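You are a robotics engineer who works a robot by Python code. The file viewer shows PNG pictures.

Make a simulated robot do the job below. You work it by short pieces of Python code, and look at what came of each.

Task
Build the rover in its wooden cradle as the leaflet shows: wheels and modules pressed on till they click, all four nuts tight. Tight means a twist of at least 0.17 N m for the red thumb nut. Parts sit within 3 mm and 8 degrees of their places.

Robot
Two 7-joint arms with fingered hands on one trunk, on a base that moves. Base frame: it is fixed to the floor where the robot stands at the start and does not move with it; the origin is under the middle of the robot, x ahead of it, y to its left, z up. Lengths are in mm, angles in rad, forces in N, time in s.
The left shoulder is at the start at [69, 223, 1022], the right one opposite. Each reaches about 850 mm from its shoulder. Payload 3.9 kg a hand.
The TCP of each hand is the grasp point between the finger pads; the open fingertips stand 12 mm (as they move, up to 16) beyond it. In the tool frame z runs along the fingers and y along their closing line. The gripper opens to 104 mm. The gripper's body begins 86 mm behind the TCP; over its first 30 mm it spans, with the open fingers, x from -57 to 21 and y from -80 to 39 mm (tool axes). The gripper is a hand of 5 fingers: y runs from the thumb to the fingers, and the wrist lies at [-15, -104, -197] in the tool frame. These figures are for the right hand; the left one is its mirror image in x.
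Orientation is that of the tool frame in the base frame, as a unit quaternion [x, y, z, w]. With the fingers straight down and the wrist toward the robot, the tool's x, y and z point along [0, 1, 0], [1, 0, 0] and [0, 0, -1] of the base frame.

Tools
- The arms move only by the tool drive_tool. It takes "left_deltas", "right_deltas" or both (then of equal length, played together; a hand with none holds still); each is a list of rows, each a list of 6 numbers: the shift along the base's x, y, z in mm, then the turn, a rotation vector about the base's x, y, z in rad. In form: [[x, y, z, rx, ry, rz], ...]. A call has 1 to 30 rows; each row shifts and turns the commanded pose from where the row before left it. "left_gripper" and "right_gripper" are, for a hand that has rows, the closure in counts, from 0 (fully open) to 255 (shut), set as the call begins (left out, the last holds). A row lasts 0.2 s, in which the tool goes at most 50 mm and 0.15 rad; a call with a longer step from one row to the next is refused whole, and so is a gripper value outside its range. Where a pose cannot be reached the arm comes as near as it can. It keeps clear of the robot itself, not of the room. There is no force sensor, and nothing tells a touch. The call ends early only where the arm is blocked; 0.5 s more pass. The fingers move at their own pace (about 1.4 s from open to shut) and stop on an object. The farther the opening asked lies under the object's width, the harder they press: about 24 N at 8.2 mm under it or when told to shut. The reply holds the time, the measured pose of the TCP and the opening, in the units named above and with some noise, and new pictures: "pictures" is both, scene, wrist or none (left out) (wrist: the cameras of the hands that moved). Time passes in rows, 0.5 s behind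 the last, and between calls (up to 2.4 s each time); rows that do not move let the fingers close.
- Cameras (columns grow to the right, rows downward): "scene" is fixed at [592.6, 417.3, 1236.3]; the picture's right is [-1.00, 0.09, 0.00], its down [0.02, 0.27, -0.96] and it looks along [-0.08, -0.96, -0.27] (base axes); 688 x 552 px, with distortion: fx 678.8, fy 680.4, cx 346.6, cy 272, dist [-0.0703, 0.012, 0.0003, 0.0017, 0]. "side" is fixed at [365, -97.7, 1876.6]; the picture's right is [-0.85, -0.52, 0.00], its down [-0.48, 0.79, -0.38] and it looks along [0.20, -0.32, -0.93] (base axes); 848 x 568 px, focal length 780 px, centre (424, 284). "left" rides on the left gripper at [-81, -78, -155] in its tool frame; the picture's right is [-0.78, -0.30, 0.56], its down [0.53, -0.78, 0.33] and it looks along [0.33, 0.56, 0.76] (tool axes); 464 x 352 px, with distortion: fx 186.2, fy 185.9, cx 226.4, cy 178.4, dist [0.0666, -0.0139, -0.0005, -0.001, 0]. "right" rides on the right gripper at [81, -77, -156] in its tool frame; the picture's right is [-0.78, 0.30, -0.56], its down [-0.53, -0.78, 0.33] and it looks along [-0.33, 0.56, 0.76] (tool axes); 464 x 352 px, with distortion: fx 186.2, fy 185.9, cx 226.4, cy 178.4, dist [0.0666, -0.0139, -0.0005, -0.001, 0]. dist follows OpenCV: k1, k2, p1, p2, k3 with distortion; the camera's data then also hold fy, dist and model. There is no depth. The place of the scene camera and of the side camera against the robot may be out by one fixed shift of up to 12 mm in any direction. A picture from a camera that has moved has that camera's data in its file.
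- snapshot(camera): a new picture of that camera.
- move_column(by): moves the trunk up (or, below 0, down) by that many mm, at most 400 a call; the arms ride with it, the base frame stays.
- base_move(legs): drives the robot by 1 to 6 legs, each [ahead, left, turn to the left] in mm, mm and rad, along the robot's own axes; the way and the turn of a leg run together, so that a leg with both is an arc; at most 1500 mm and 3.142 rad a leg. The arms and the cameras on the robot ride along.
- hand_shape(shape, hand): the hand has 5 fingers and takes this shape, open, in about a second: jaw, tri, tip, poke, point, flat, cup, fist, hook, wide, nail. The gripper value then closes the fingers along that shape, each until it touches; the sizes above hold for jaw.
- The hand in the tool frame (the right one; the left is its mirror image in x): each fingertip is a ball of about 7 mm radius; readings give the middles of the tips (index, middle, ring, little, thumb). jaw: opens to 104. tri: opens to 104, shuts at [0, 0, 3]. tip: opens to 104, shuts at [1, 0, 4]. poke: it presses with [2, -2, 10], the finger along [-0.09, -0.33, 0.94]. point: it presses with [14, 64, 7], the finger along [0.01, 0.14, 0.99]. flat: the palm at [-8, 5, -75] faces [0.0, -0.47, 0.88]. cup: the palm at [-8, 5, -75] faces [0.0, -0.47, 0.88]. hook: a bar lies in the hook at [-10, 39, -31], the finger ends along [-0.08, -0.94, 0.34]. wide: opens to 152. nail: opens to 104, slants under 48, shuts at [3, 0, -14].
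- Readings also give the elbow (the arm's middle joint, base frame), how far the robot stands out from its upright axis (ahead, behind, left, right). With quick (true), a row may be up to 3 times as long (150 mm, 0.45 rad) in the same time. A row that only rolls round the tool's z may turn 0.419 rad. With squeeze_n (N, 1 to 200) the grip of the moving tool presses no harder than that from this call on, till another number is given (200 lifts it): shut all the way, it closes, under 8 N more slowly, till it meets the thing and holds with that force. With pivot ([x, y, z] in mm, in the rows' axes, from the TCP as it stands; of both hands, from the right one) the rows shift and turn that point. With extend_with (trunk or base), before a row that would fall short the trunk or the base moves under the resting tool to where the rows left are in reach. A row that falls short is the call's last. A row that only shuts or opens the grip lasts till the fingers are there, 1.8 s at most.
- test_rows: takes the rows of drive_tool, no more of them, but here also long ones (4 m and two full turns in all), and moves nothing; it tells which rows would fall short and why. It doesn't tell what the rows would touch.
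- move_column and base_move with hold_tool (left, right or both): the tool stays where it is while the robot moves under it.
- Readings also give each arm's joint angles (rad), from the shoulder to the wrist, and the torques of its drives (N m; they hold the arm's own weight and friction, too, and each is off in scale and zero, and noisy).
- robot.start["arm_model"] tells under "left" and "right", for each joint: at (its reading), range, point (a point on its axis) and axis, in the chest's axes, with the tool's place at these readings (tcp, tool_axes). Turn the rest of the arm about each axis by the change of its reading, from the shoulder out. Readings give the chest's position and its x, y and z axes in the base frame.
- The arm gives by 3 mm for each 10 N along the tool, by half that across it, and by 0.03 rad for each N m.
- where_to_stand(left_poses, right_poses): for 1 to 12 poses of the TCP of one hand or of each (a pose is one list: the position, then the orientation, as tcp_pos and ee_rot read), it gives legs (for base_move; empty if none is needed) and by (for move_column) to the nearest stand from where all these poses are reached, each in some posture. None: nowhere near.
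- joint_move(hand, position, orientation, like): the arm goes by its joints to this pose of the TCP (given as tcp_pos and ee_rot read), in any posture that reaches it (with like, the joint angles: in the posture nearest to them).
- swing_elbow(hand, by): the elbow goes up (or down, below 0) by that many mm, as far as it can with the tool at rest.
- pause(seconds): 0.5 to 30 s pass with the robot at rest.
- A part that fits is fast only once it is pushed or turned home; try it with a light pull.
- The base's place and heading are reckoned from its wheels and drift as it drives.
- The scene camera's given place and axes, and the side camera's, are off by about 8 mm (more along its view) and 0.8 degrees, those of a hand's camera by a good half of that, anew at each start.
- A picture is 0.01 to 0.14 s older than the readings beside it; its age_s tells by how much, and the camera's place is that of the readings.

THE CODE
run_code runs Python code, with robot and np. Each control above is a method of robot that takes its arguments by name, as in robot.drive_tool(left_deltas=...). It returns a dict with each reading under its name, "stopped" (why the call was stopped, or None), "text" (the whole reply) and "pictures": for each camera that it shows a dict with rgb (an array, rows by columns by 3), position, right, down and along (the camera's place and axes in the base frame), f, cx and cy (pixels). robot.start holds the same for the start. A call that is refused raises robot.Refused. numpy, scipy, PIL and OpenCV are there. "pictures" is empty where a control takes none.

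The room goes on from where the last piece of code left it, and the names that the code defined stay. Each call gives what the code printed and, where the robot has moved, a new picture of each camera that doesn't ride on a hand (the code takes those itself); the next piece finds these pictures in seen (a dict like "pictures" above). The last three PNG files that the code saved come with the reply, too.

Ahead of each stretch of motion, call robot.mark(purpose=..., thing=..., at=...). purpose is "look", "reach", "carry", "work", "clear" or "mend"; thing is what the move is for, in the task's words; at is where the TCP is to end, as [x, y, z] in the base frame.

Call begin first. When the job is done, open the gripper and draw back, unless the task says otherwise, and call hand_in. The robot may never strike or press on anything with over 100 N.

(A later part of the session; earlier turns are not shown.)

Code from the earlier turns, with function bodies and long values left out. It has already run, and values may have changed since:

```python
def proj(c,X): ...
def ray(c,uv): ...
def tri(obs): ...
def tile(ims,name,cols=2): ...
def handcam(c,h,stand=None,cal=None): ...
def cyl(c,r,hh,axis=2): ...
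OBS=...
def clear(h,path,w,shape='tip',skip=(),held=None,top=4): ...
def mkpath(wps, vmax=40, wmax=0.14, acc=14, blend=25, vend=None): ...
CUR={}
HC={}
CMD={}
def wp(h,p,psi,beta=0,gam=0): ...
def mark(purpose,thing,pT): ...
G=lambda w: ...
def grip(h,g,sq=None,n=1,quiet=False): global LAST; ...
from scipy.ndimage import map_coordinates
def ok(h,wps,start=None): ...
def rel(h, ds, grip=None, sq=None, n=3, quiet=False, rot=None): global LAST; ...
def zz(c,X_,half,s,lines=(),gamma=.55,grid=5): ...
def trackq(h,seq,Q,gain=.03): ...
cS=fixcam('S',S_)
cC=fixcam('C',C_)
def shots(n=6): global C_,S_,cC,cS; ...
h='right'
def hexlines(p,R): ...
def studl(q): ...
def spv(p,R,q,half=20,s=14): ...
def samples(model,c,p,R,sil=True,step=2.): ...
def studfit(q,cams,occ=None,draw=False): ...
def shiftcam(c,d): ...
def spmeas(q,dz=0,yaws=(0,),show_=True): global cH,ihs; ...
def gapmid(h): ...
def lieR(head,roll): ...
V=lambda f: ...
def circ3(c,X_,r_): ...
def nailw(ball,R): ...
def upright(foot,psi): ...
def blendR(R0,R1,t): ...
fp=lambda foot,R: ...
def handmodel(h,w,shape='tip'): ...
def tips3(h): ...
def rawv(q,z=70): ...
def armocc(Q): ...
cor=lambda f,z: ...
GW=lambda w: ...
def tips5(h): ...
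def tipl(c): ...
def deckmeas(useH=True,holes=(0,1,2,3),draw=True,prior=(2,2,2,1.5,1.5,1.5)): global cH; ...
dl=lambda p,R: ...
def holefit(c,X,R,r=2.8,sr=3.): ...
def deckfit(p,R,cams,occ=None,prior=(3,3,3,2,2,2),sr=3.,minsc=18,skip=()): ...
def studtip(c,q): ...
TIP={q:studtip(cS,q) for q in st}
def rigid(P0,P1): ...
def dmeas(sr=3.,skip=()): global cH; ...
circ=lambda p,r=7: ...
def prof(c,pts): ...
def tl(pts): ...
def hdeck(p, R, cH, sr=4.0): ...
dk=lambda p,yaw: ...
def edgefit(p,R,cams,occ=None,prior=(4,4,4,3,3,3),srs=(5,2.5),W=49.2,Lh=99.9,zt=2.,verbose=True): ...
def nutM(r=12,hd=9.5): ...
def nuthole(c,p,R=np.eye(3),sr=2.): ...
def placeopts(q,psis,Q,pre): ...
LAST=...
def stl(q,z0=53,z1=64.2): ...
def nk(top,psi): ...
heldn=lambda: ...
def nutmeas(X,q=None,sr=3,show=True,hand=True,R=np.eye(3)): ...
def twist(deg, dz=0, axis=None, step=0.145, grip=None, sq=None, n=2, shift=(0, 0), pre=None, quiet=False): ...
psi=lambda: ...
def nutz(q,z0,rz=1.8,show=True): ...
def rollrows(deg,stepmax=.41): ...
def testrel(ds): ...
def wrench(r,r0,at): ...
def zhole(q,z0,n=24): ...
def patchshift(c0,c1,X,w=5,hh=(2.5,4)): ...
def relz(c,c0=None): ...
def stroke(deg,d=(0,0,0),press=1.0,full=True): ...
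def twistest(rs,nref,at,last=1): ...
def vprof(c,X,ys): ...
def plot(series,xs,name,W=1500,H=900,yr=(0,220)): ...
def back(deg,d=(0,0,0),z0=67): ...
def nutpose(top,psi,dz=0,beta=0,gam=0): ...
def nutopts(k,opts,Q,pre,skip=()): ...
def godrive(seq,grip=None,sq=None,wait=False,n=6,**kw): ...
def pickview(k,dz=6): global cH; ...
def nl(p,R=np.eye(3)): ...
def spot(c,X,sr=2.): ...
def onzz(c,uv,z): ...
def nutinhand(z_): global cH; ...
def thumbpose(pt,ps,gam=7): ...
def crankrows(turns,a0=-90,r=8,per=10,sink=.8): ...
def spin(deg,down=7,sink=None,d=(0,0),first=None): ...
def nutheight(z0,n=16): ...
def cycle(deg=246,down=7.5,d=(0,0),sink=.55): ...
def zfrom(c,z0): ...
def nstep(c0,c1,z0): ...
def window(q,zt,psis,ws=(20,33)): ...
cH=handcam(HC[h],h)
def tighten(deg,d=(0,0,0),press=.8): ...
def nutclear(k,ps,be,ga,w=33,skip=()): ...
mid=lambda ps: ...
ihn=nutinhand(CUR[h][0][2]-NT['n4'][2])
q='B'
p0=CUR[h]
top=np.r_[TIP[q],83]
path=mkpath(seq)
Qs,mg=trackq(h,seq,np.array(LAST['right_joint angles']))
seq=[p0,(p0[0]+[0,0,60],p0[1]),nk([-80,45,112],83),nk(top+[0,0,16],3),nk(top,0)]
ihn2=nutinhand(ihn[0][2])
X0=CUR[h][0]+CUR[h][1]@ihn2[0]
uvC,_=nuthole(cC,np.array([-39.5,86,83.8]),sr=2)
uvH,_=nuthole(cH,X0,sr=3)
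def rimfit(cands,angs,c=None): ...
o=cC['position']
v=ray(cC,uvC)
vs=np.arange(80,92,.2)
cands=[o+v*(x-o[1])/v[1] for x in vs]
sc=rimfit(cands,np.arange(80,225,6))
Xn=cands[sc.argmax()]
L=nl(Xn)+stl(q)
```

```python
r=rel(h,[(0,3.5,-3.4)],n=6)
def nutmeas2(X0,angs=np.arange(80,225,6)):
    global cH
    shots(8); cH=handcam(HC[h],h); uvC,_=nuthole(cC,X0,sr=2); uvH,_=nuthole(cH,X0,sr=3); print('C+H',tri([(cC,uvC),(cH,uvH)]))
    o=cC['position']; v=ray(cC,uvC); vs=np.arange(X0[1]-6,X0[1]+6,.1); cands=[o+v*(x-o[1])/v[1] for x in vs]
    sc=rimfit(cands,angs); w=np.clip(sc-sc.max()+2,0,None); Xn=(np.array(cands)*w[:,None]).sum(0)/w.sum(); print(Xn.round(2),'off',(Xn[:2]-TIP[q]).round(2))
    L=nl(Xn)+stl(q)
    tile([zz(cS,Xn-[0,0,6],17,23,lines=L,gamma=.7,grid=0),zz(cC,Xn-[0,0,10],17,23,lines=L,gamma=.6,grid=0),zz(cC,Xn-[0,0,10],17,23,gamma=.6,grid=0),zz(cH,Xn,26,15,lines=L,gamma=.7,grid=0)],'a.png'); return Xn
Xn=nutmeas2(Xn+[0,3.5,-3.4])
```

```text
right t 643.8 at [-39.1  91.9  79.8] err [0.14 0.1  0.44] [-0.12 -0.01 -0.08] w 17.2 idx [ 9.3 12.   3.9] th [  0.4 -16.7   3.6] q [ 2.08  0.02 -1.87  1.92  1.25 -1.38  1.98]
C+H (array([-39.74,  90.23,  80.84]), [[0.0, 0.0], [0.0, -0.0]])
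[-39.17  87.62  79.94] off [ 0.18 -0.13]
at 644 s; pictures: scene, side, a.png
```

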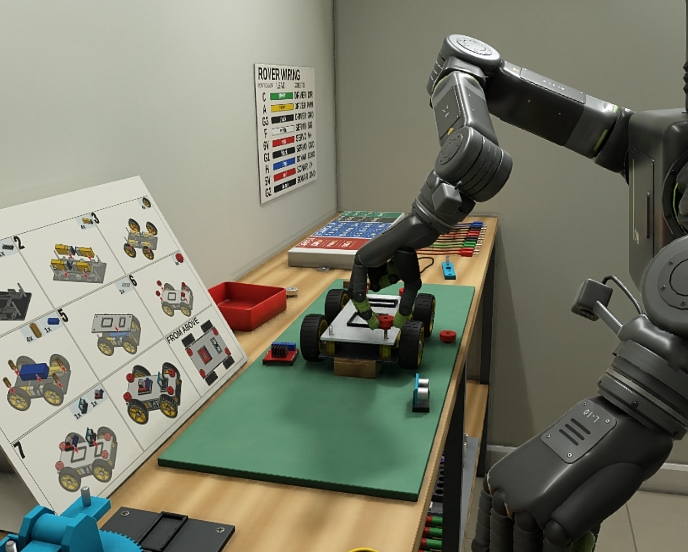

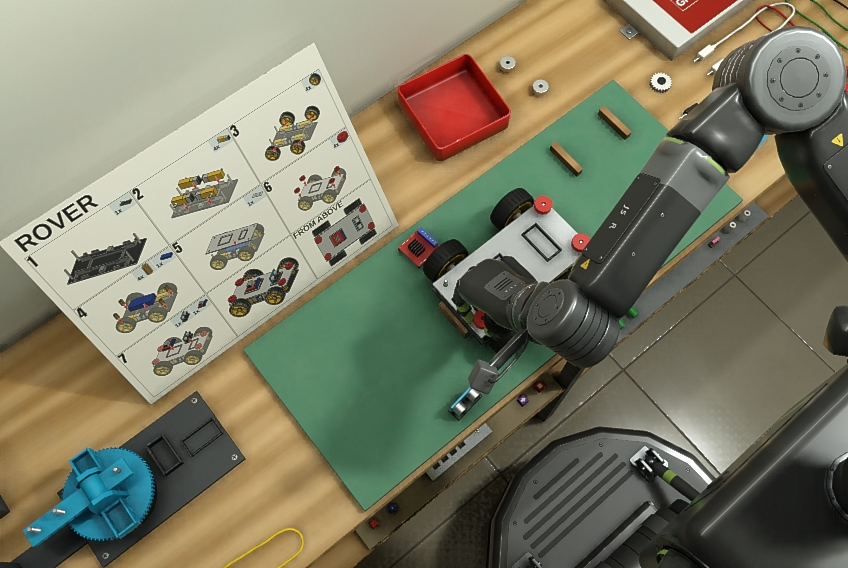

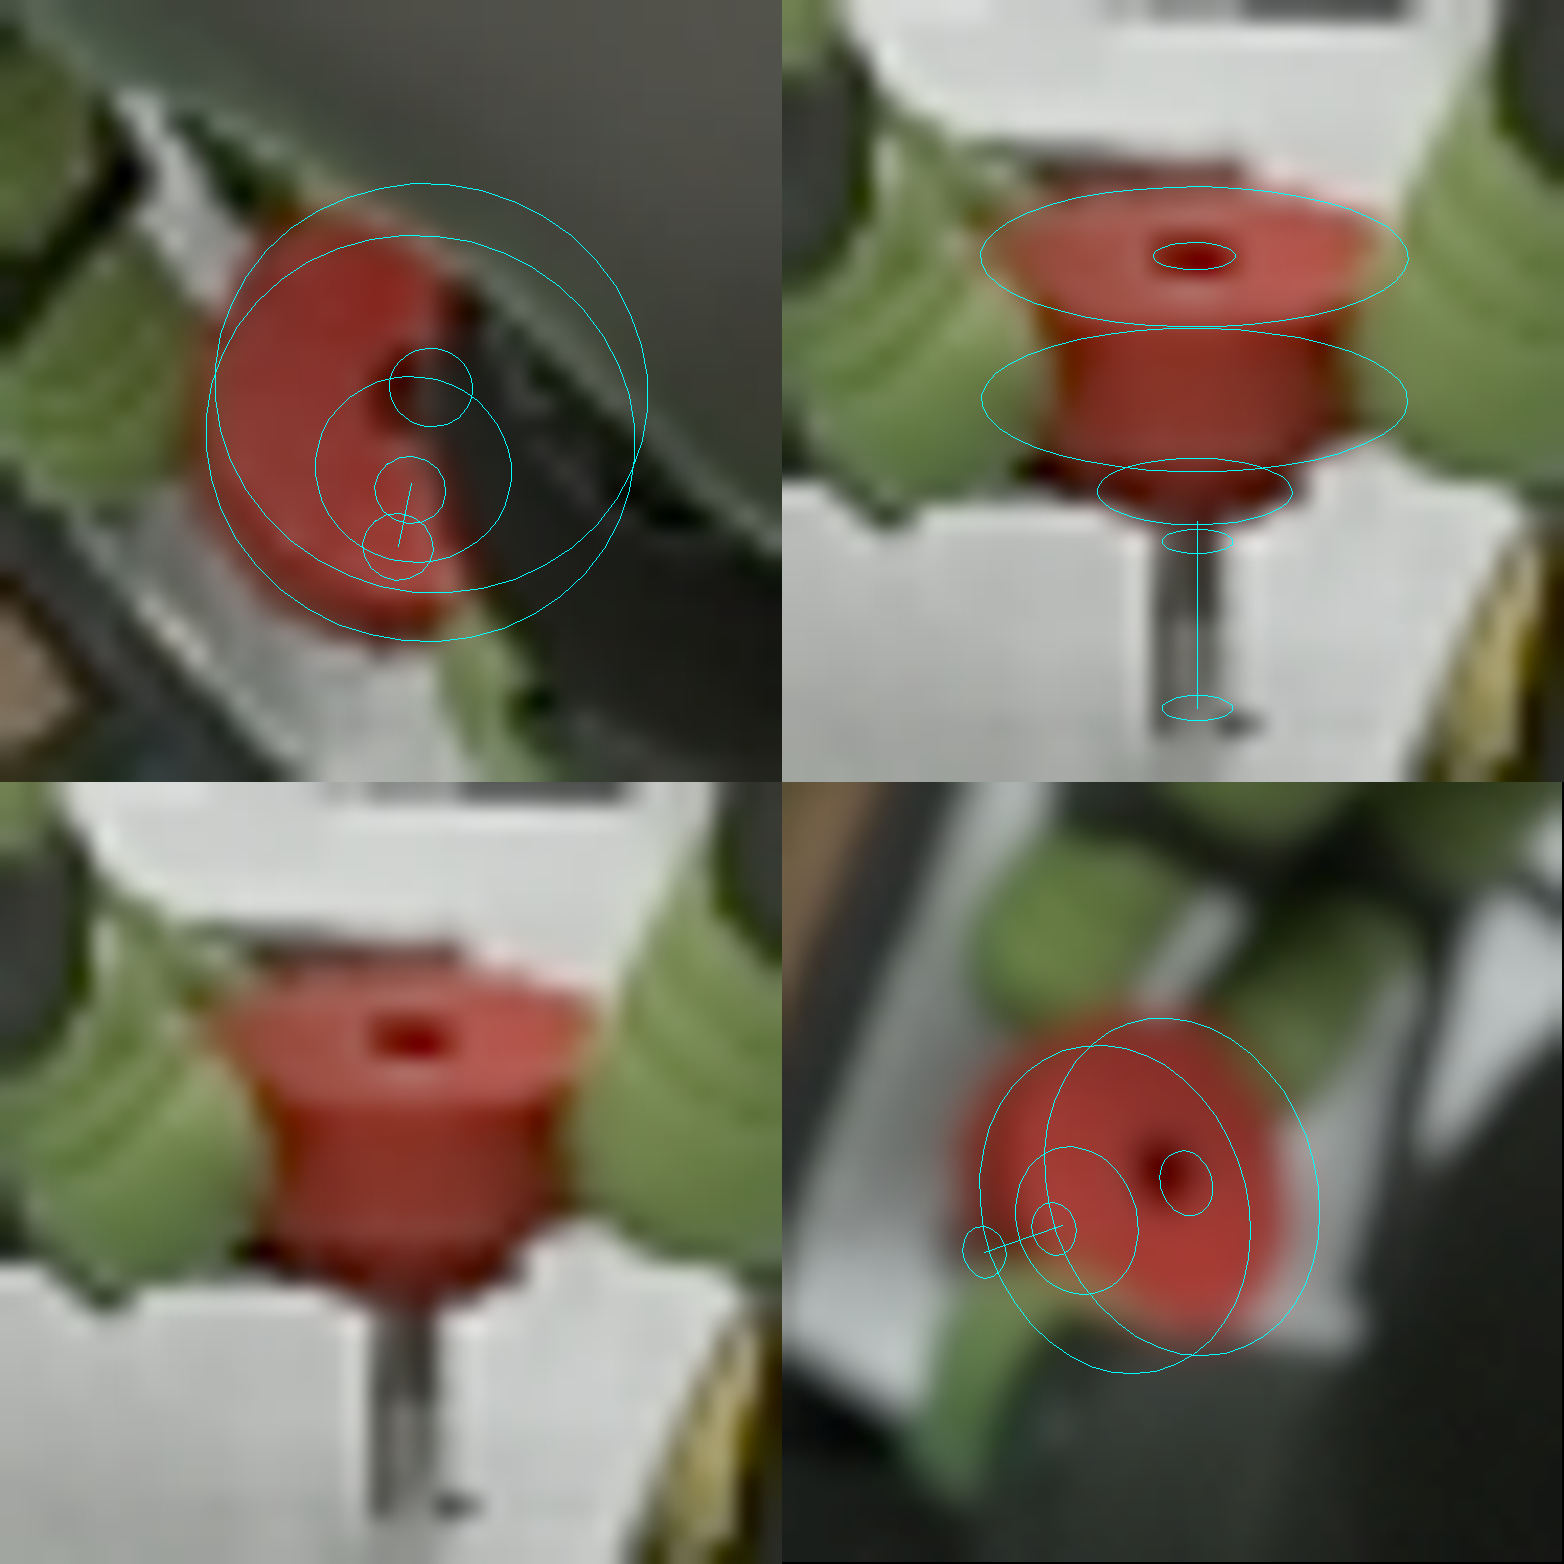

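```python
r=rel(h,[(.3,-.6,-1),(0,0,-2.2),(0,0,-2)],n=6)
Xn=nutmeas2(Xn+[0,0,-5.2]); print(nutinhand(ihn[0][2]))
```

```text
right t 644.6 at [-40.1  92.9  76.8] err [-1.17  1.78  2.65] [ 0.05 -0.13 -0.04] w 17.3 idx [ 9.3 12.   3.9] th [  0.4 -16.7   3.6] q [ 2.07  0.02 -1.87  1.93  1.24 -1.38  1.98]
C+H (array([-40.18,  91.35,  78.54]), [[0.3, 0.2], [0.2, -0.4]])
[-39.1   87.94  77.52] off [0.25 0.19]
(array([-2.33,  0.22, -0.21]), 39)
at 645 s; pictures: scene, side, a.png
```

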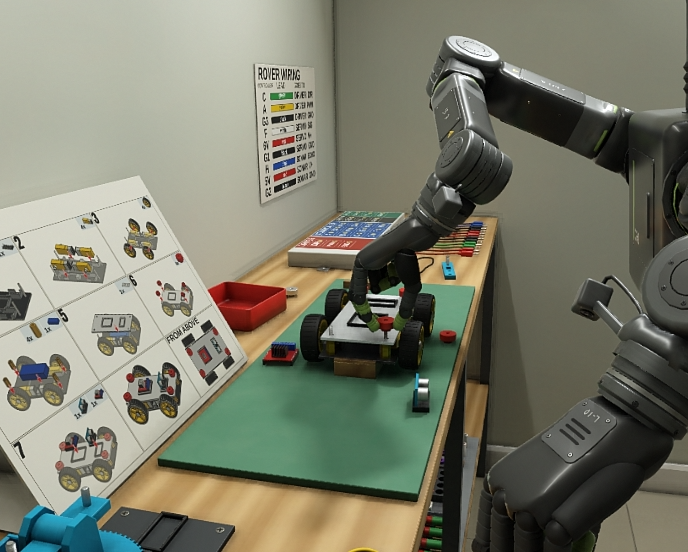

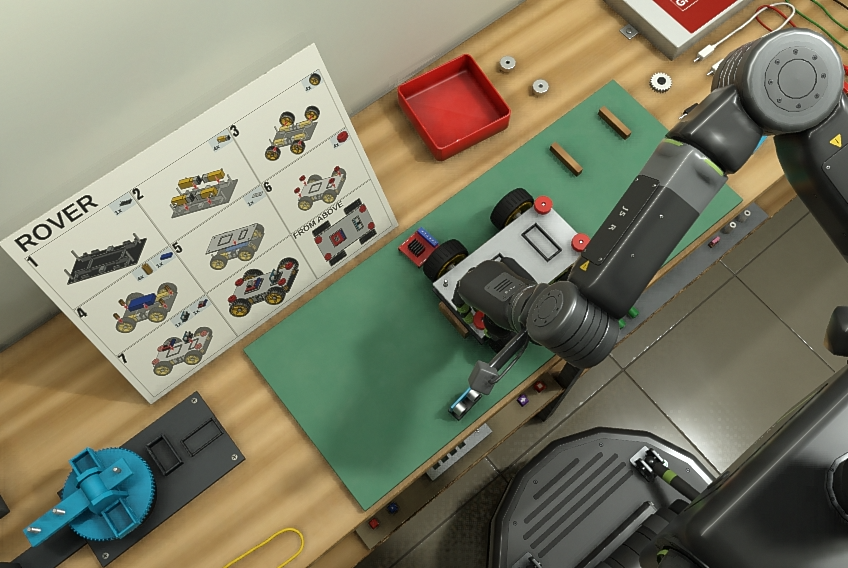

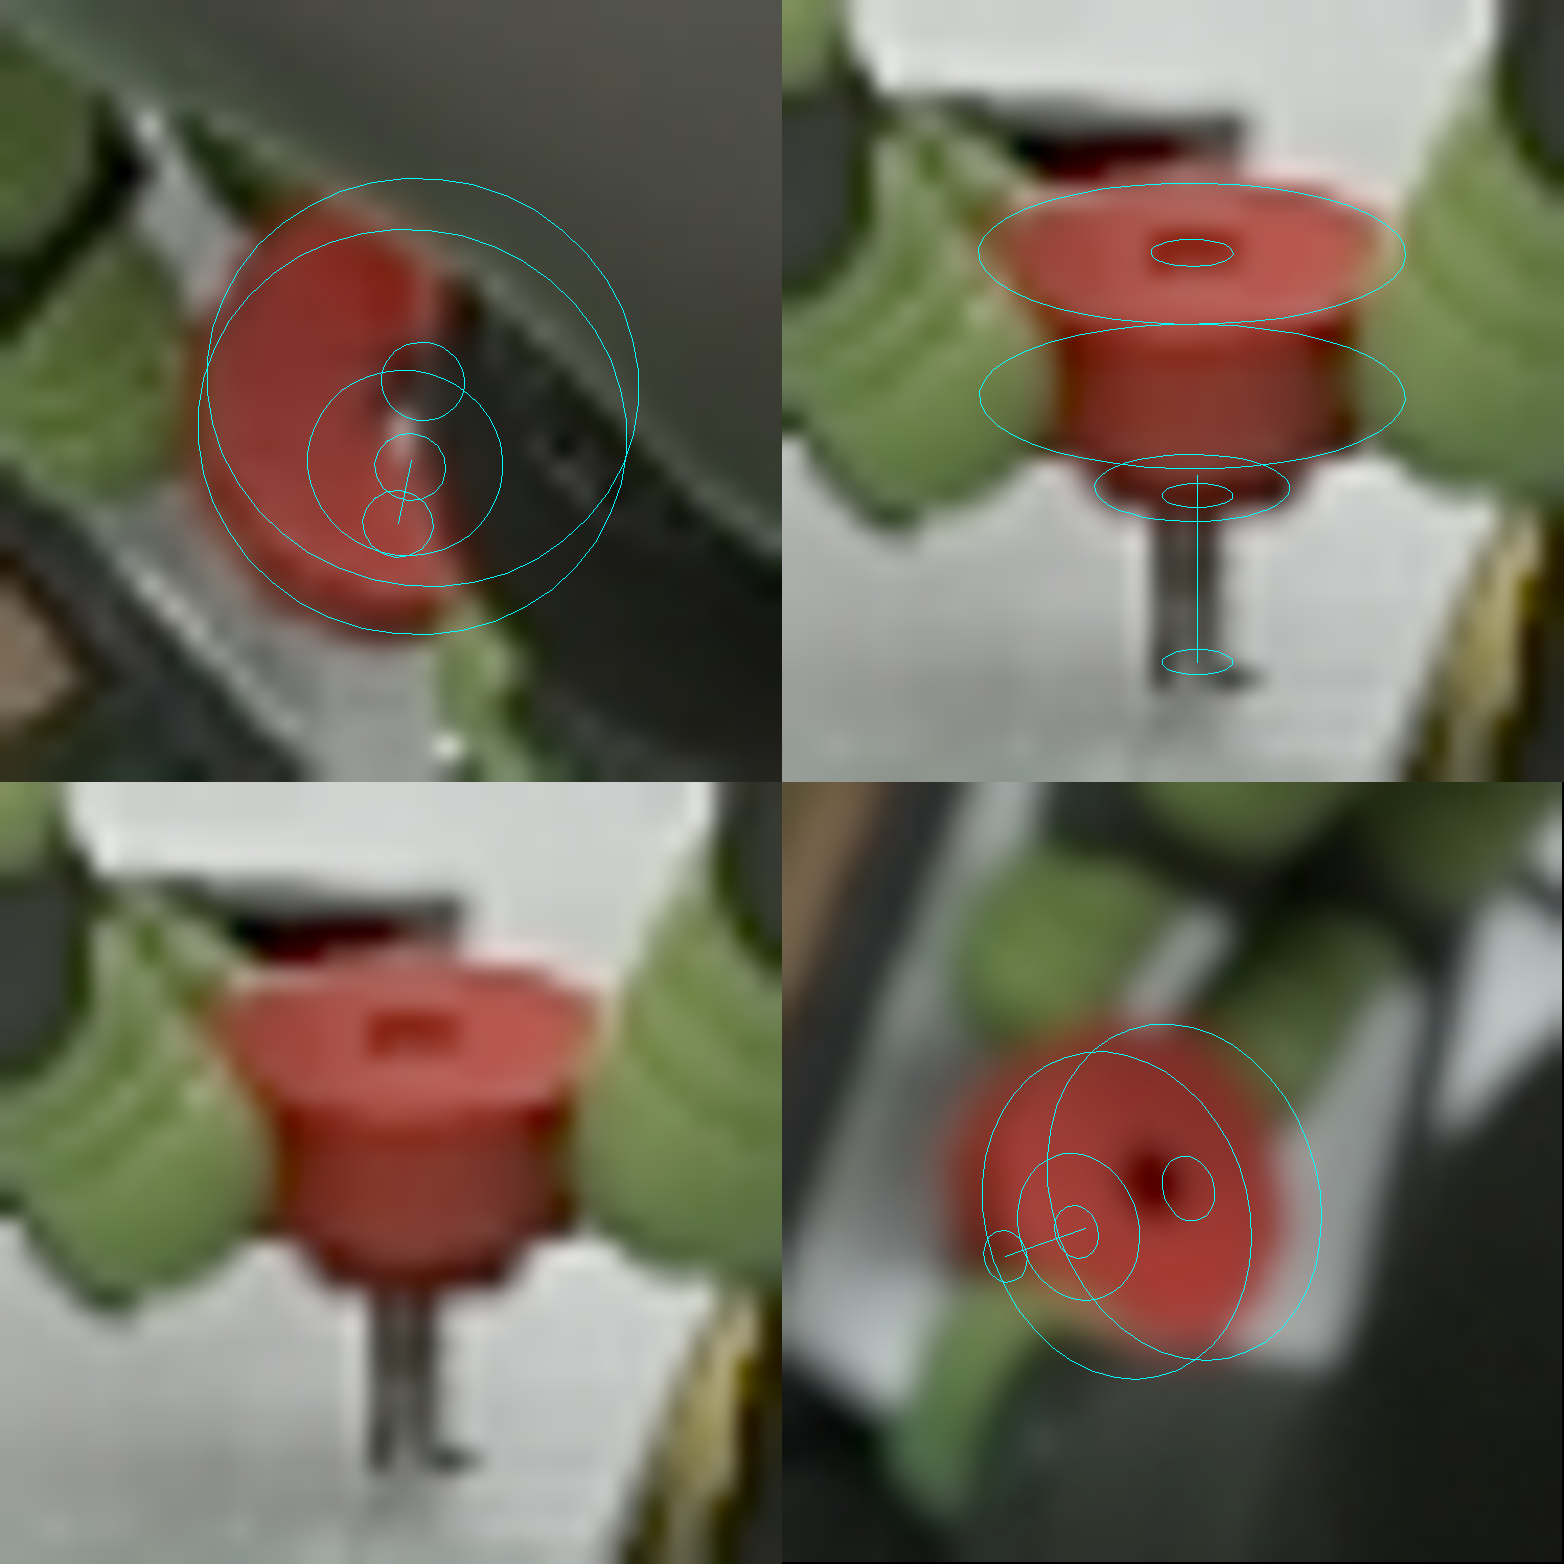

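```python
r=rel(h,[(.45,-.9,0),(.45,-.9,0)],n=6)
Xn=nutmeas2(Xn+[0,0,-1]); print(nutinhand(ihn[0][2]))
```

```text
right t 645.3 at [-39.2  88.9  75. ] err [-1.2  -0.41  0.81] [ 0.    0.03 -0.14] w 17.0 idx [ 9.3 12.   3.9] th [  0.4 -16.7   3.6] q [ 2.07  0.03 -1.88  1.93  1.24 -1.38  1.99]
C+H (array([-39.1 ,  86.54,  75.06]), [[0.1, 0.1], [0.1, -0.1]])
[-38.81  85.82  74.87] off [ 0.54 -1.93]
(array([-2.28, -0.14, -0.21]), 38)
at 645 s; pictures: scene, side, a.png
```

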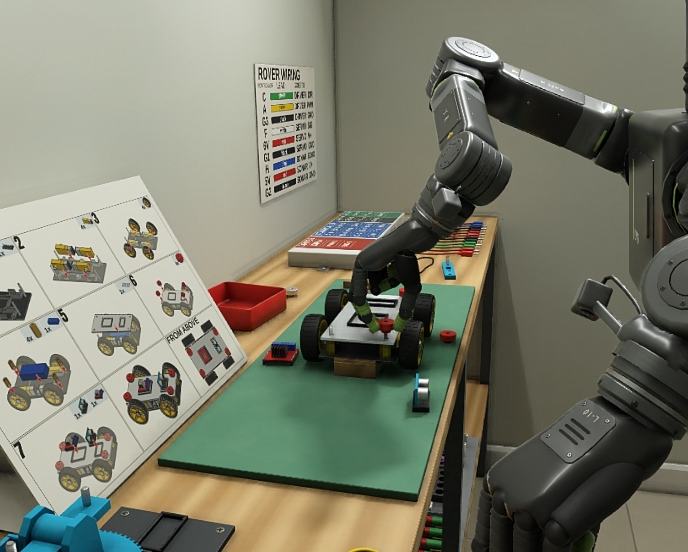

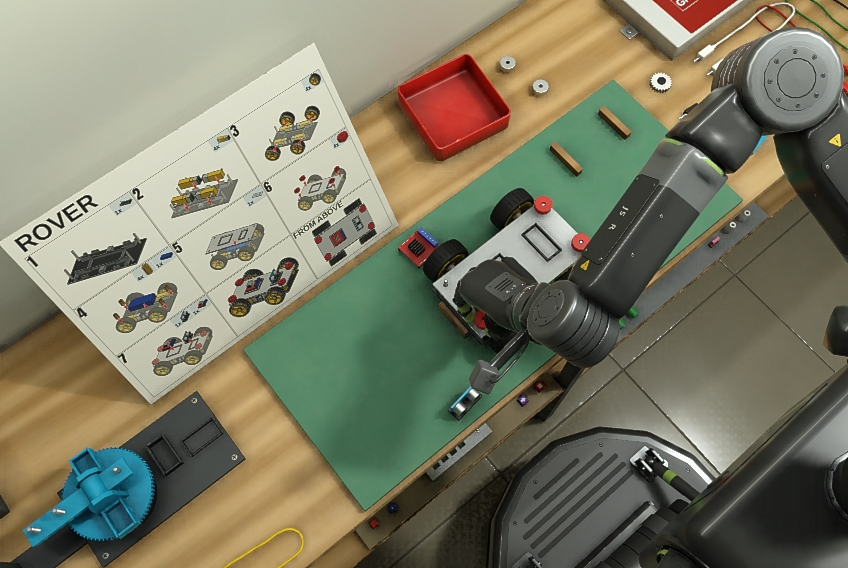

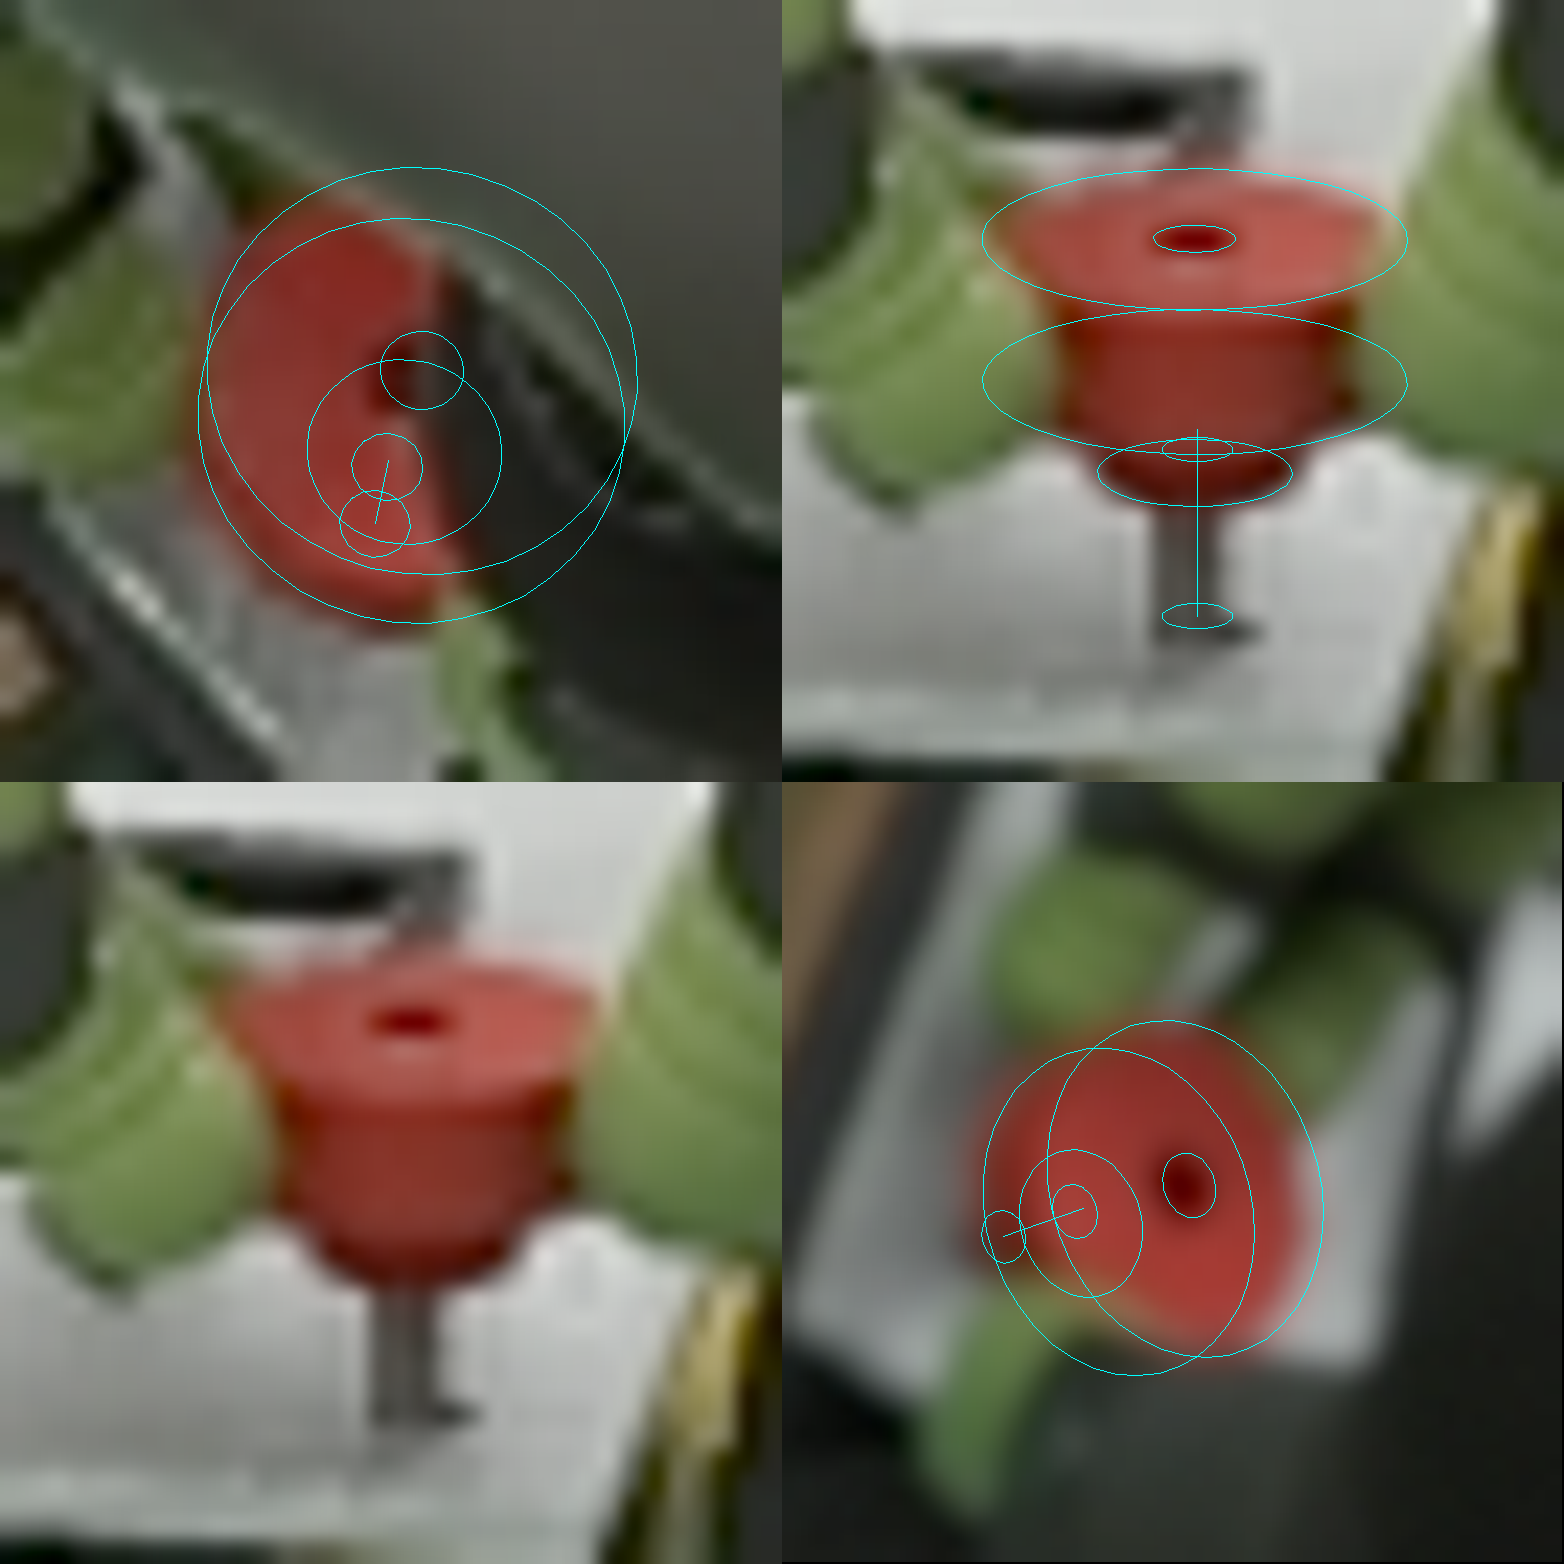

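```python
r=rel(h,[(-.3,.7,-1),(0,0,-2)],n=4)
shots(6); cH=handcam(HC[h],h); print(zfrom(cC,72))
r=grip(h,G(28),200,n=4); shots(8); cH=handcam(HC[h],h); zC=nutz(q,69.6)
```

```text
right t 645.9 at [-38.6  90.2  72.1] err [-0.31  0.15  0.9 ] [-0.18  0.01 -0.03] w 17.0 idx [ 9.3 12.   3.9] th [  0.4 -16.7   3.6] q [ 2.06  0.02 -1.88  1.93  1.23 -1.38  1.99]
(np.float64(72.9), 87)
right t 647.5 at [-38.7  90.   72.2] err [-0.34 -0.09  1.01] [-0.18  0.   -0.05] w 28.3 idx [ 9.3 20.9  4.4] th [  0.5 -21.8   3.3] q [ 2.06  0.02 -1.88  1.93  1.23 -1.38  1.99]
nut [-38.89  88.38  69.89] [[0.1, 0.1], [-0.2, -0.0]] [23, 49] off [0.46 0.63] zC 69.66
at 647 s; pictures: scene, side, a.png
```

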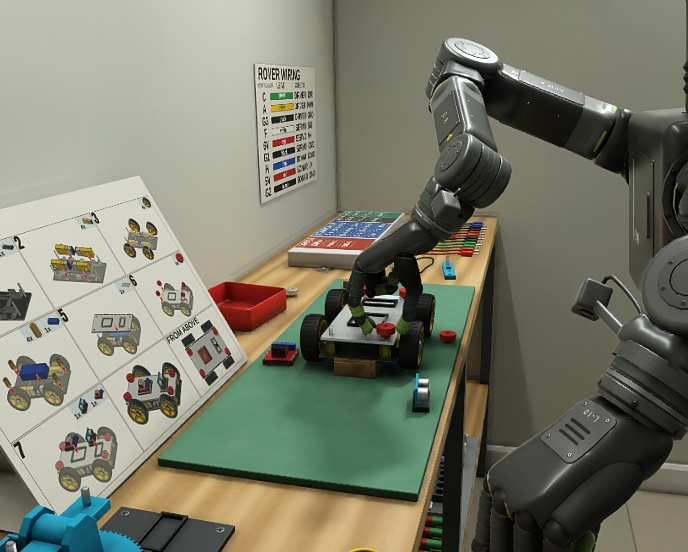

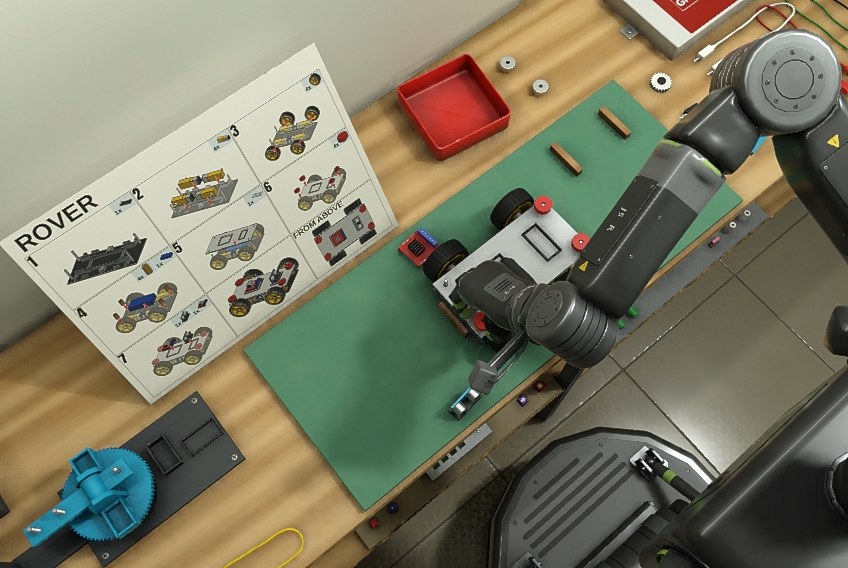

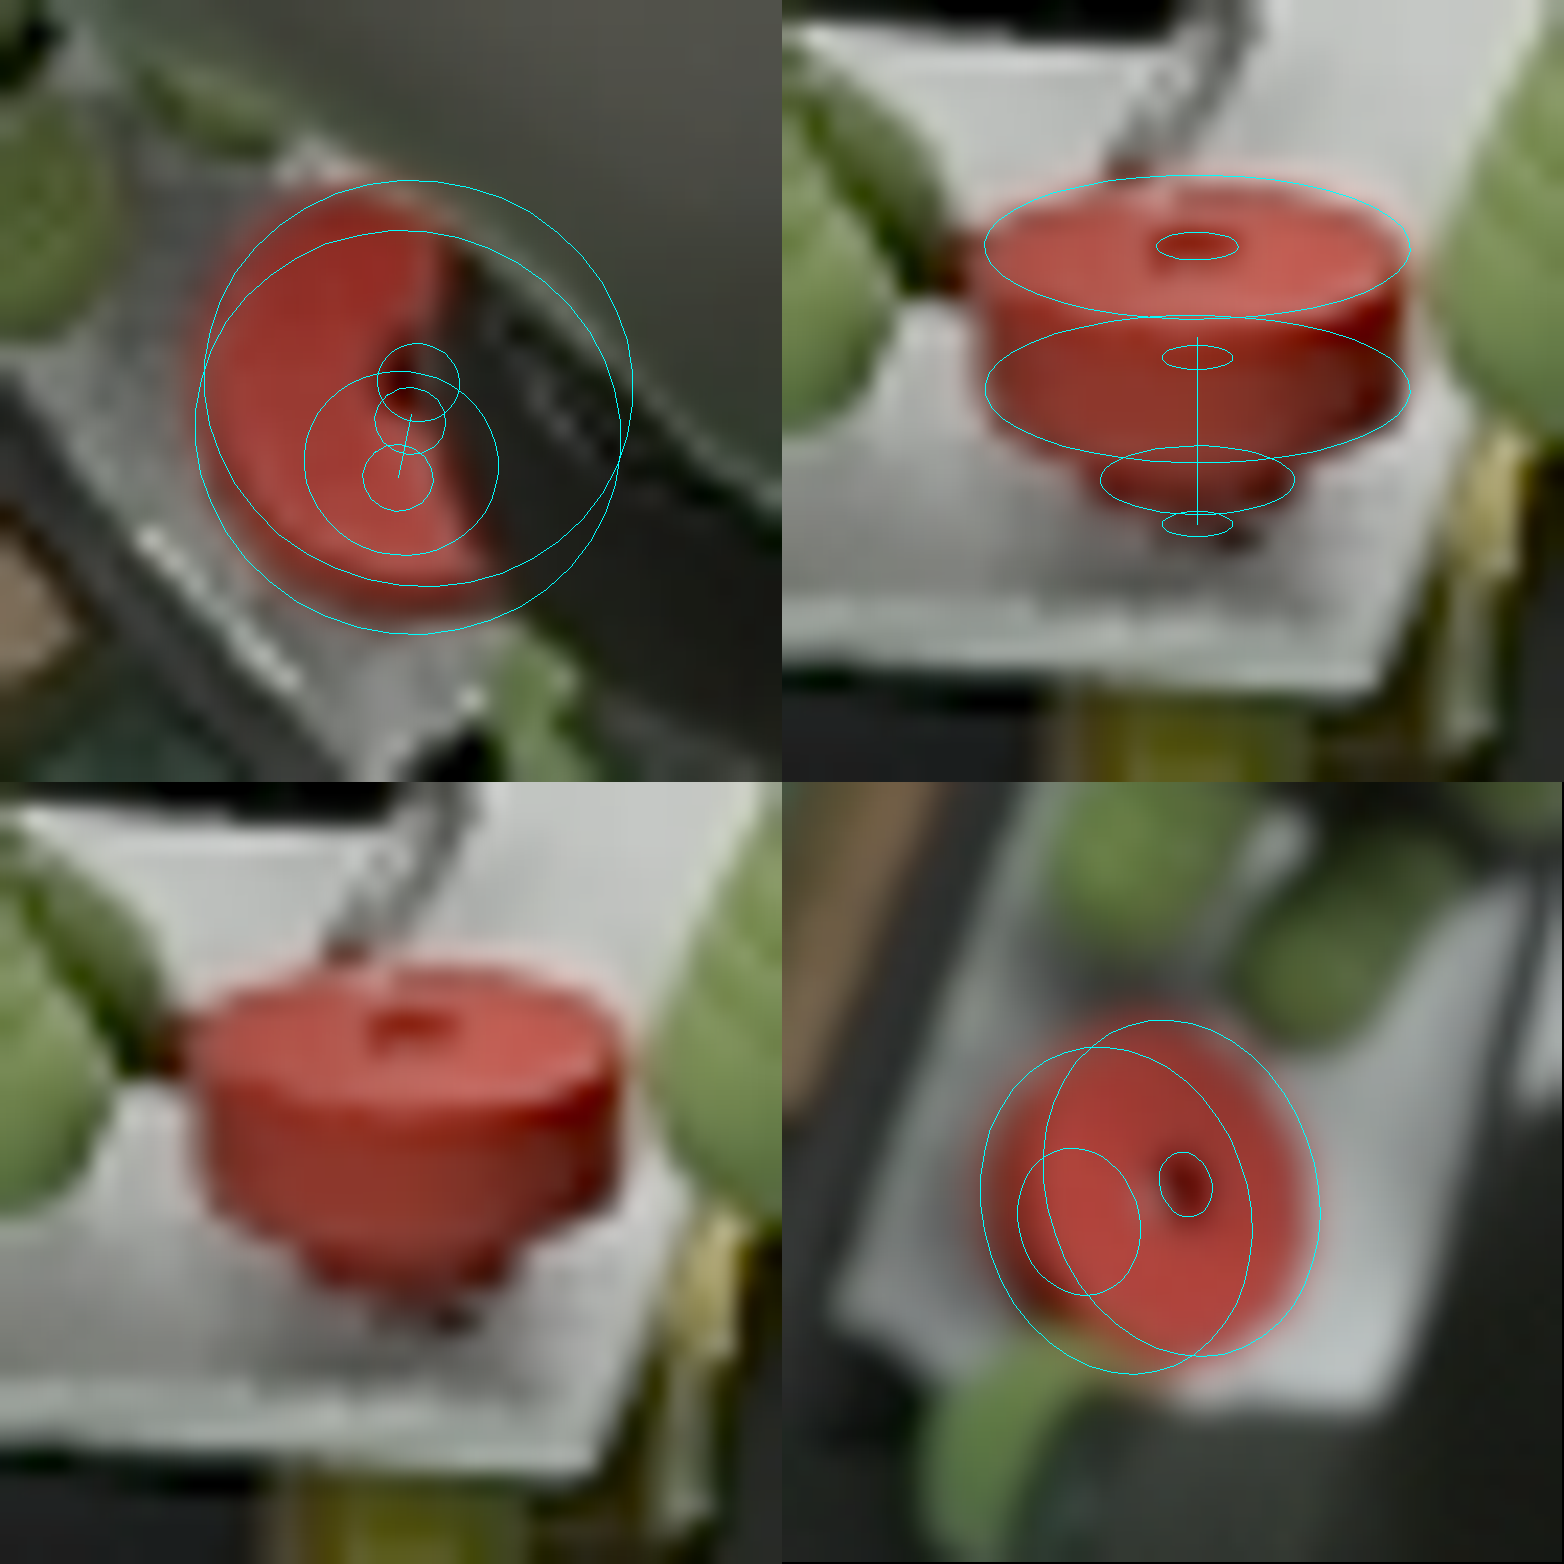

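```python
TIP['B']=np.array([-39.1,87.8]); OBS['nB']=cyl((*TIP['B'],62.7),12.2,7)
d0=np.r_[TIP['B'],69.66+14.5]-CMD[h][0]-[0,0,0]; print(d0,psi())
for a0,deg in ((178,246),(175,240),(170,235),(170,225)):
    print(a0,deg,testrel([(0,0,9),(d0[0],d0[1],d0[2]-9)]+rollrows(a0)+[(0,0,-8)]+rollrows(-deg)))
Q=np.array(LAST['right_joint angles'])
seq=[CUR[h]]+[wp(h,(*TIP['B'],80),a) for a in list(range(0,181,30))+list(range(150,-76,-15))]
Qs,mg=trackq(h,seq,Q); print(len(Qs)); print(mg.min(1)[::6].round(2))
```

```text
[-0.77 -2.26 12.97] -0.05129616667836939
178 246 every row is in reach
175 240 every row is in reach
170 235 every row is in reach
170 225 every row is in reach
205
[0.44 0.53 0.5  0.49 0.52 0.56 0.63 0.72 0.73 0.68 0.61 0.5  0.4  0.31 0.23 0.33 0.43 0.53 0.61 0.67 0.72 0.75 0.66 0.59 0.53 0.5  0.49 0.49 0.43 0.4  0.33
 0.25 0.2  0.15 0.11]
at 647 s; pictures: scene, side
```

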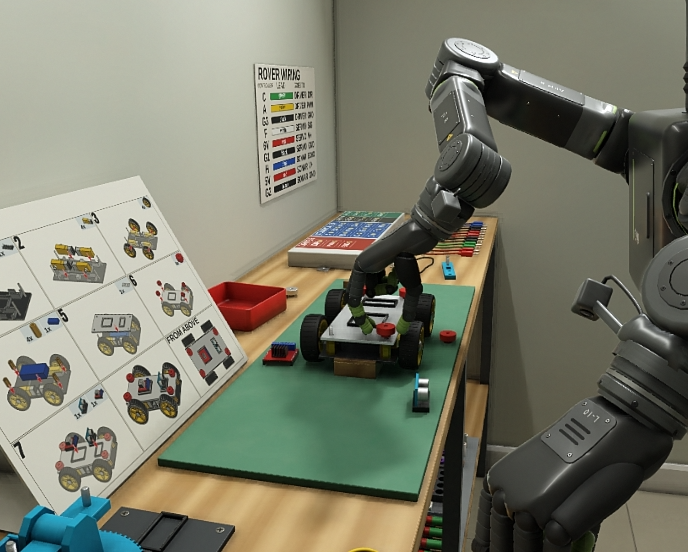

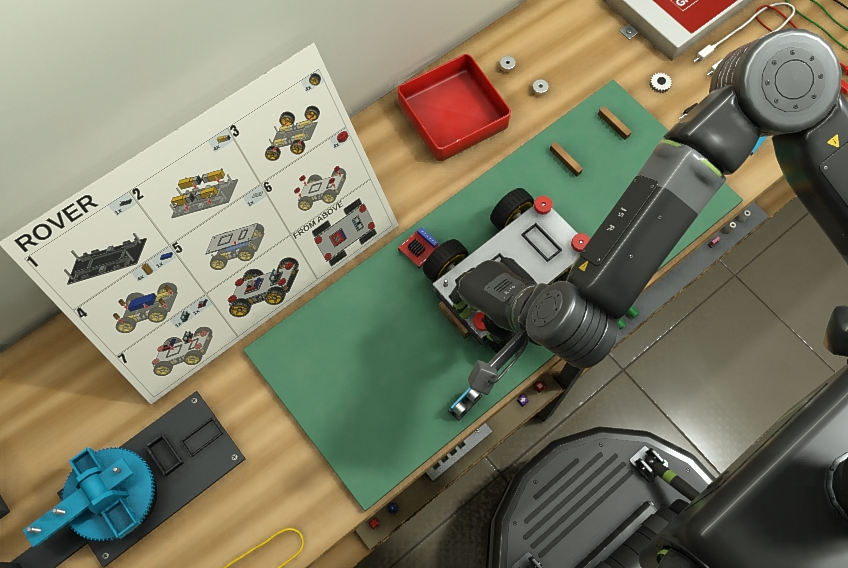

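```python
mark('work','red thumb nut',np.r_[TIP['B'],76.7])
r=rel(h,[(0,0,7),(d0[0],d0[1],d0[2]-7)],n=1,quiet=True)
r=rel(h,rollrows(178),grip=G(9),n=4)
shots(8); cH=handcam(HC[h],h); c0=cC; X=np.r_[TIP[q],69.66]
print(LAST['right_fingertips'],zfrom(cC,69.6))
tile([zz(cS,X,26,15,lines=tipl(cS)+nl(X),gamma=.7,grid=0),zz(cC,X+[0,0,5],26,15,lines=tipl(cC)+nl(X),gamma=.7,grid=0),zz(cH,X,39,10,lines=tipl(cH)+nl(X),gamma=.7,grid=0)],'a.png')
```

```text
right t 651.4 at [-38.5  87.   84.3] err [ 0.56 -0.81  0.18] [ 0.11  0.24 -0.22] w 10.8 idx [ 8.7 12.7  3.5] th [ -0.1 -11.7   2.4] q [ 1.69 -0.08 -1.56  1.04  2.21 -1.83 -1.88]
[[8.7, 12.7, 3.5], [-8.7, 11.9, 4.0], [-25.0, -6.4, -55.9], [-35.7, -8.2, -61.8], [-0.1, -11.7, 2.4]] (np.float64(69.66), 49)
at 651 s; pictures: scene, side, a.png
```

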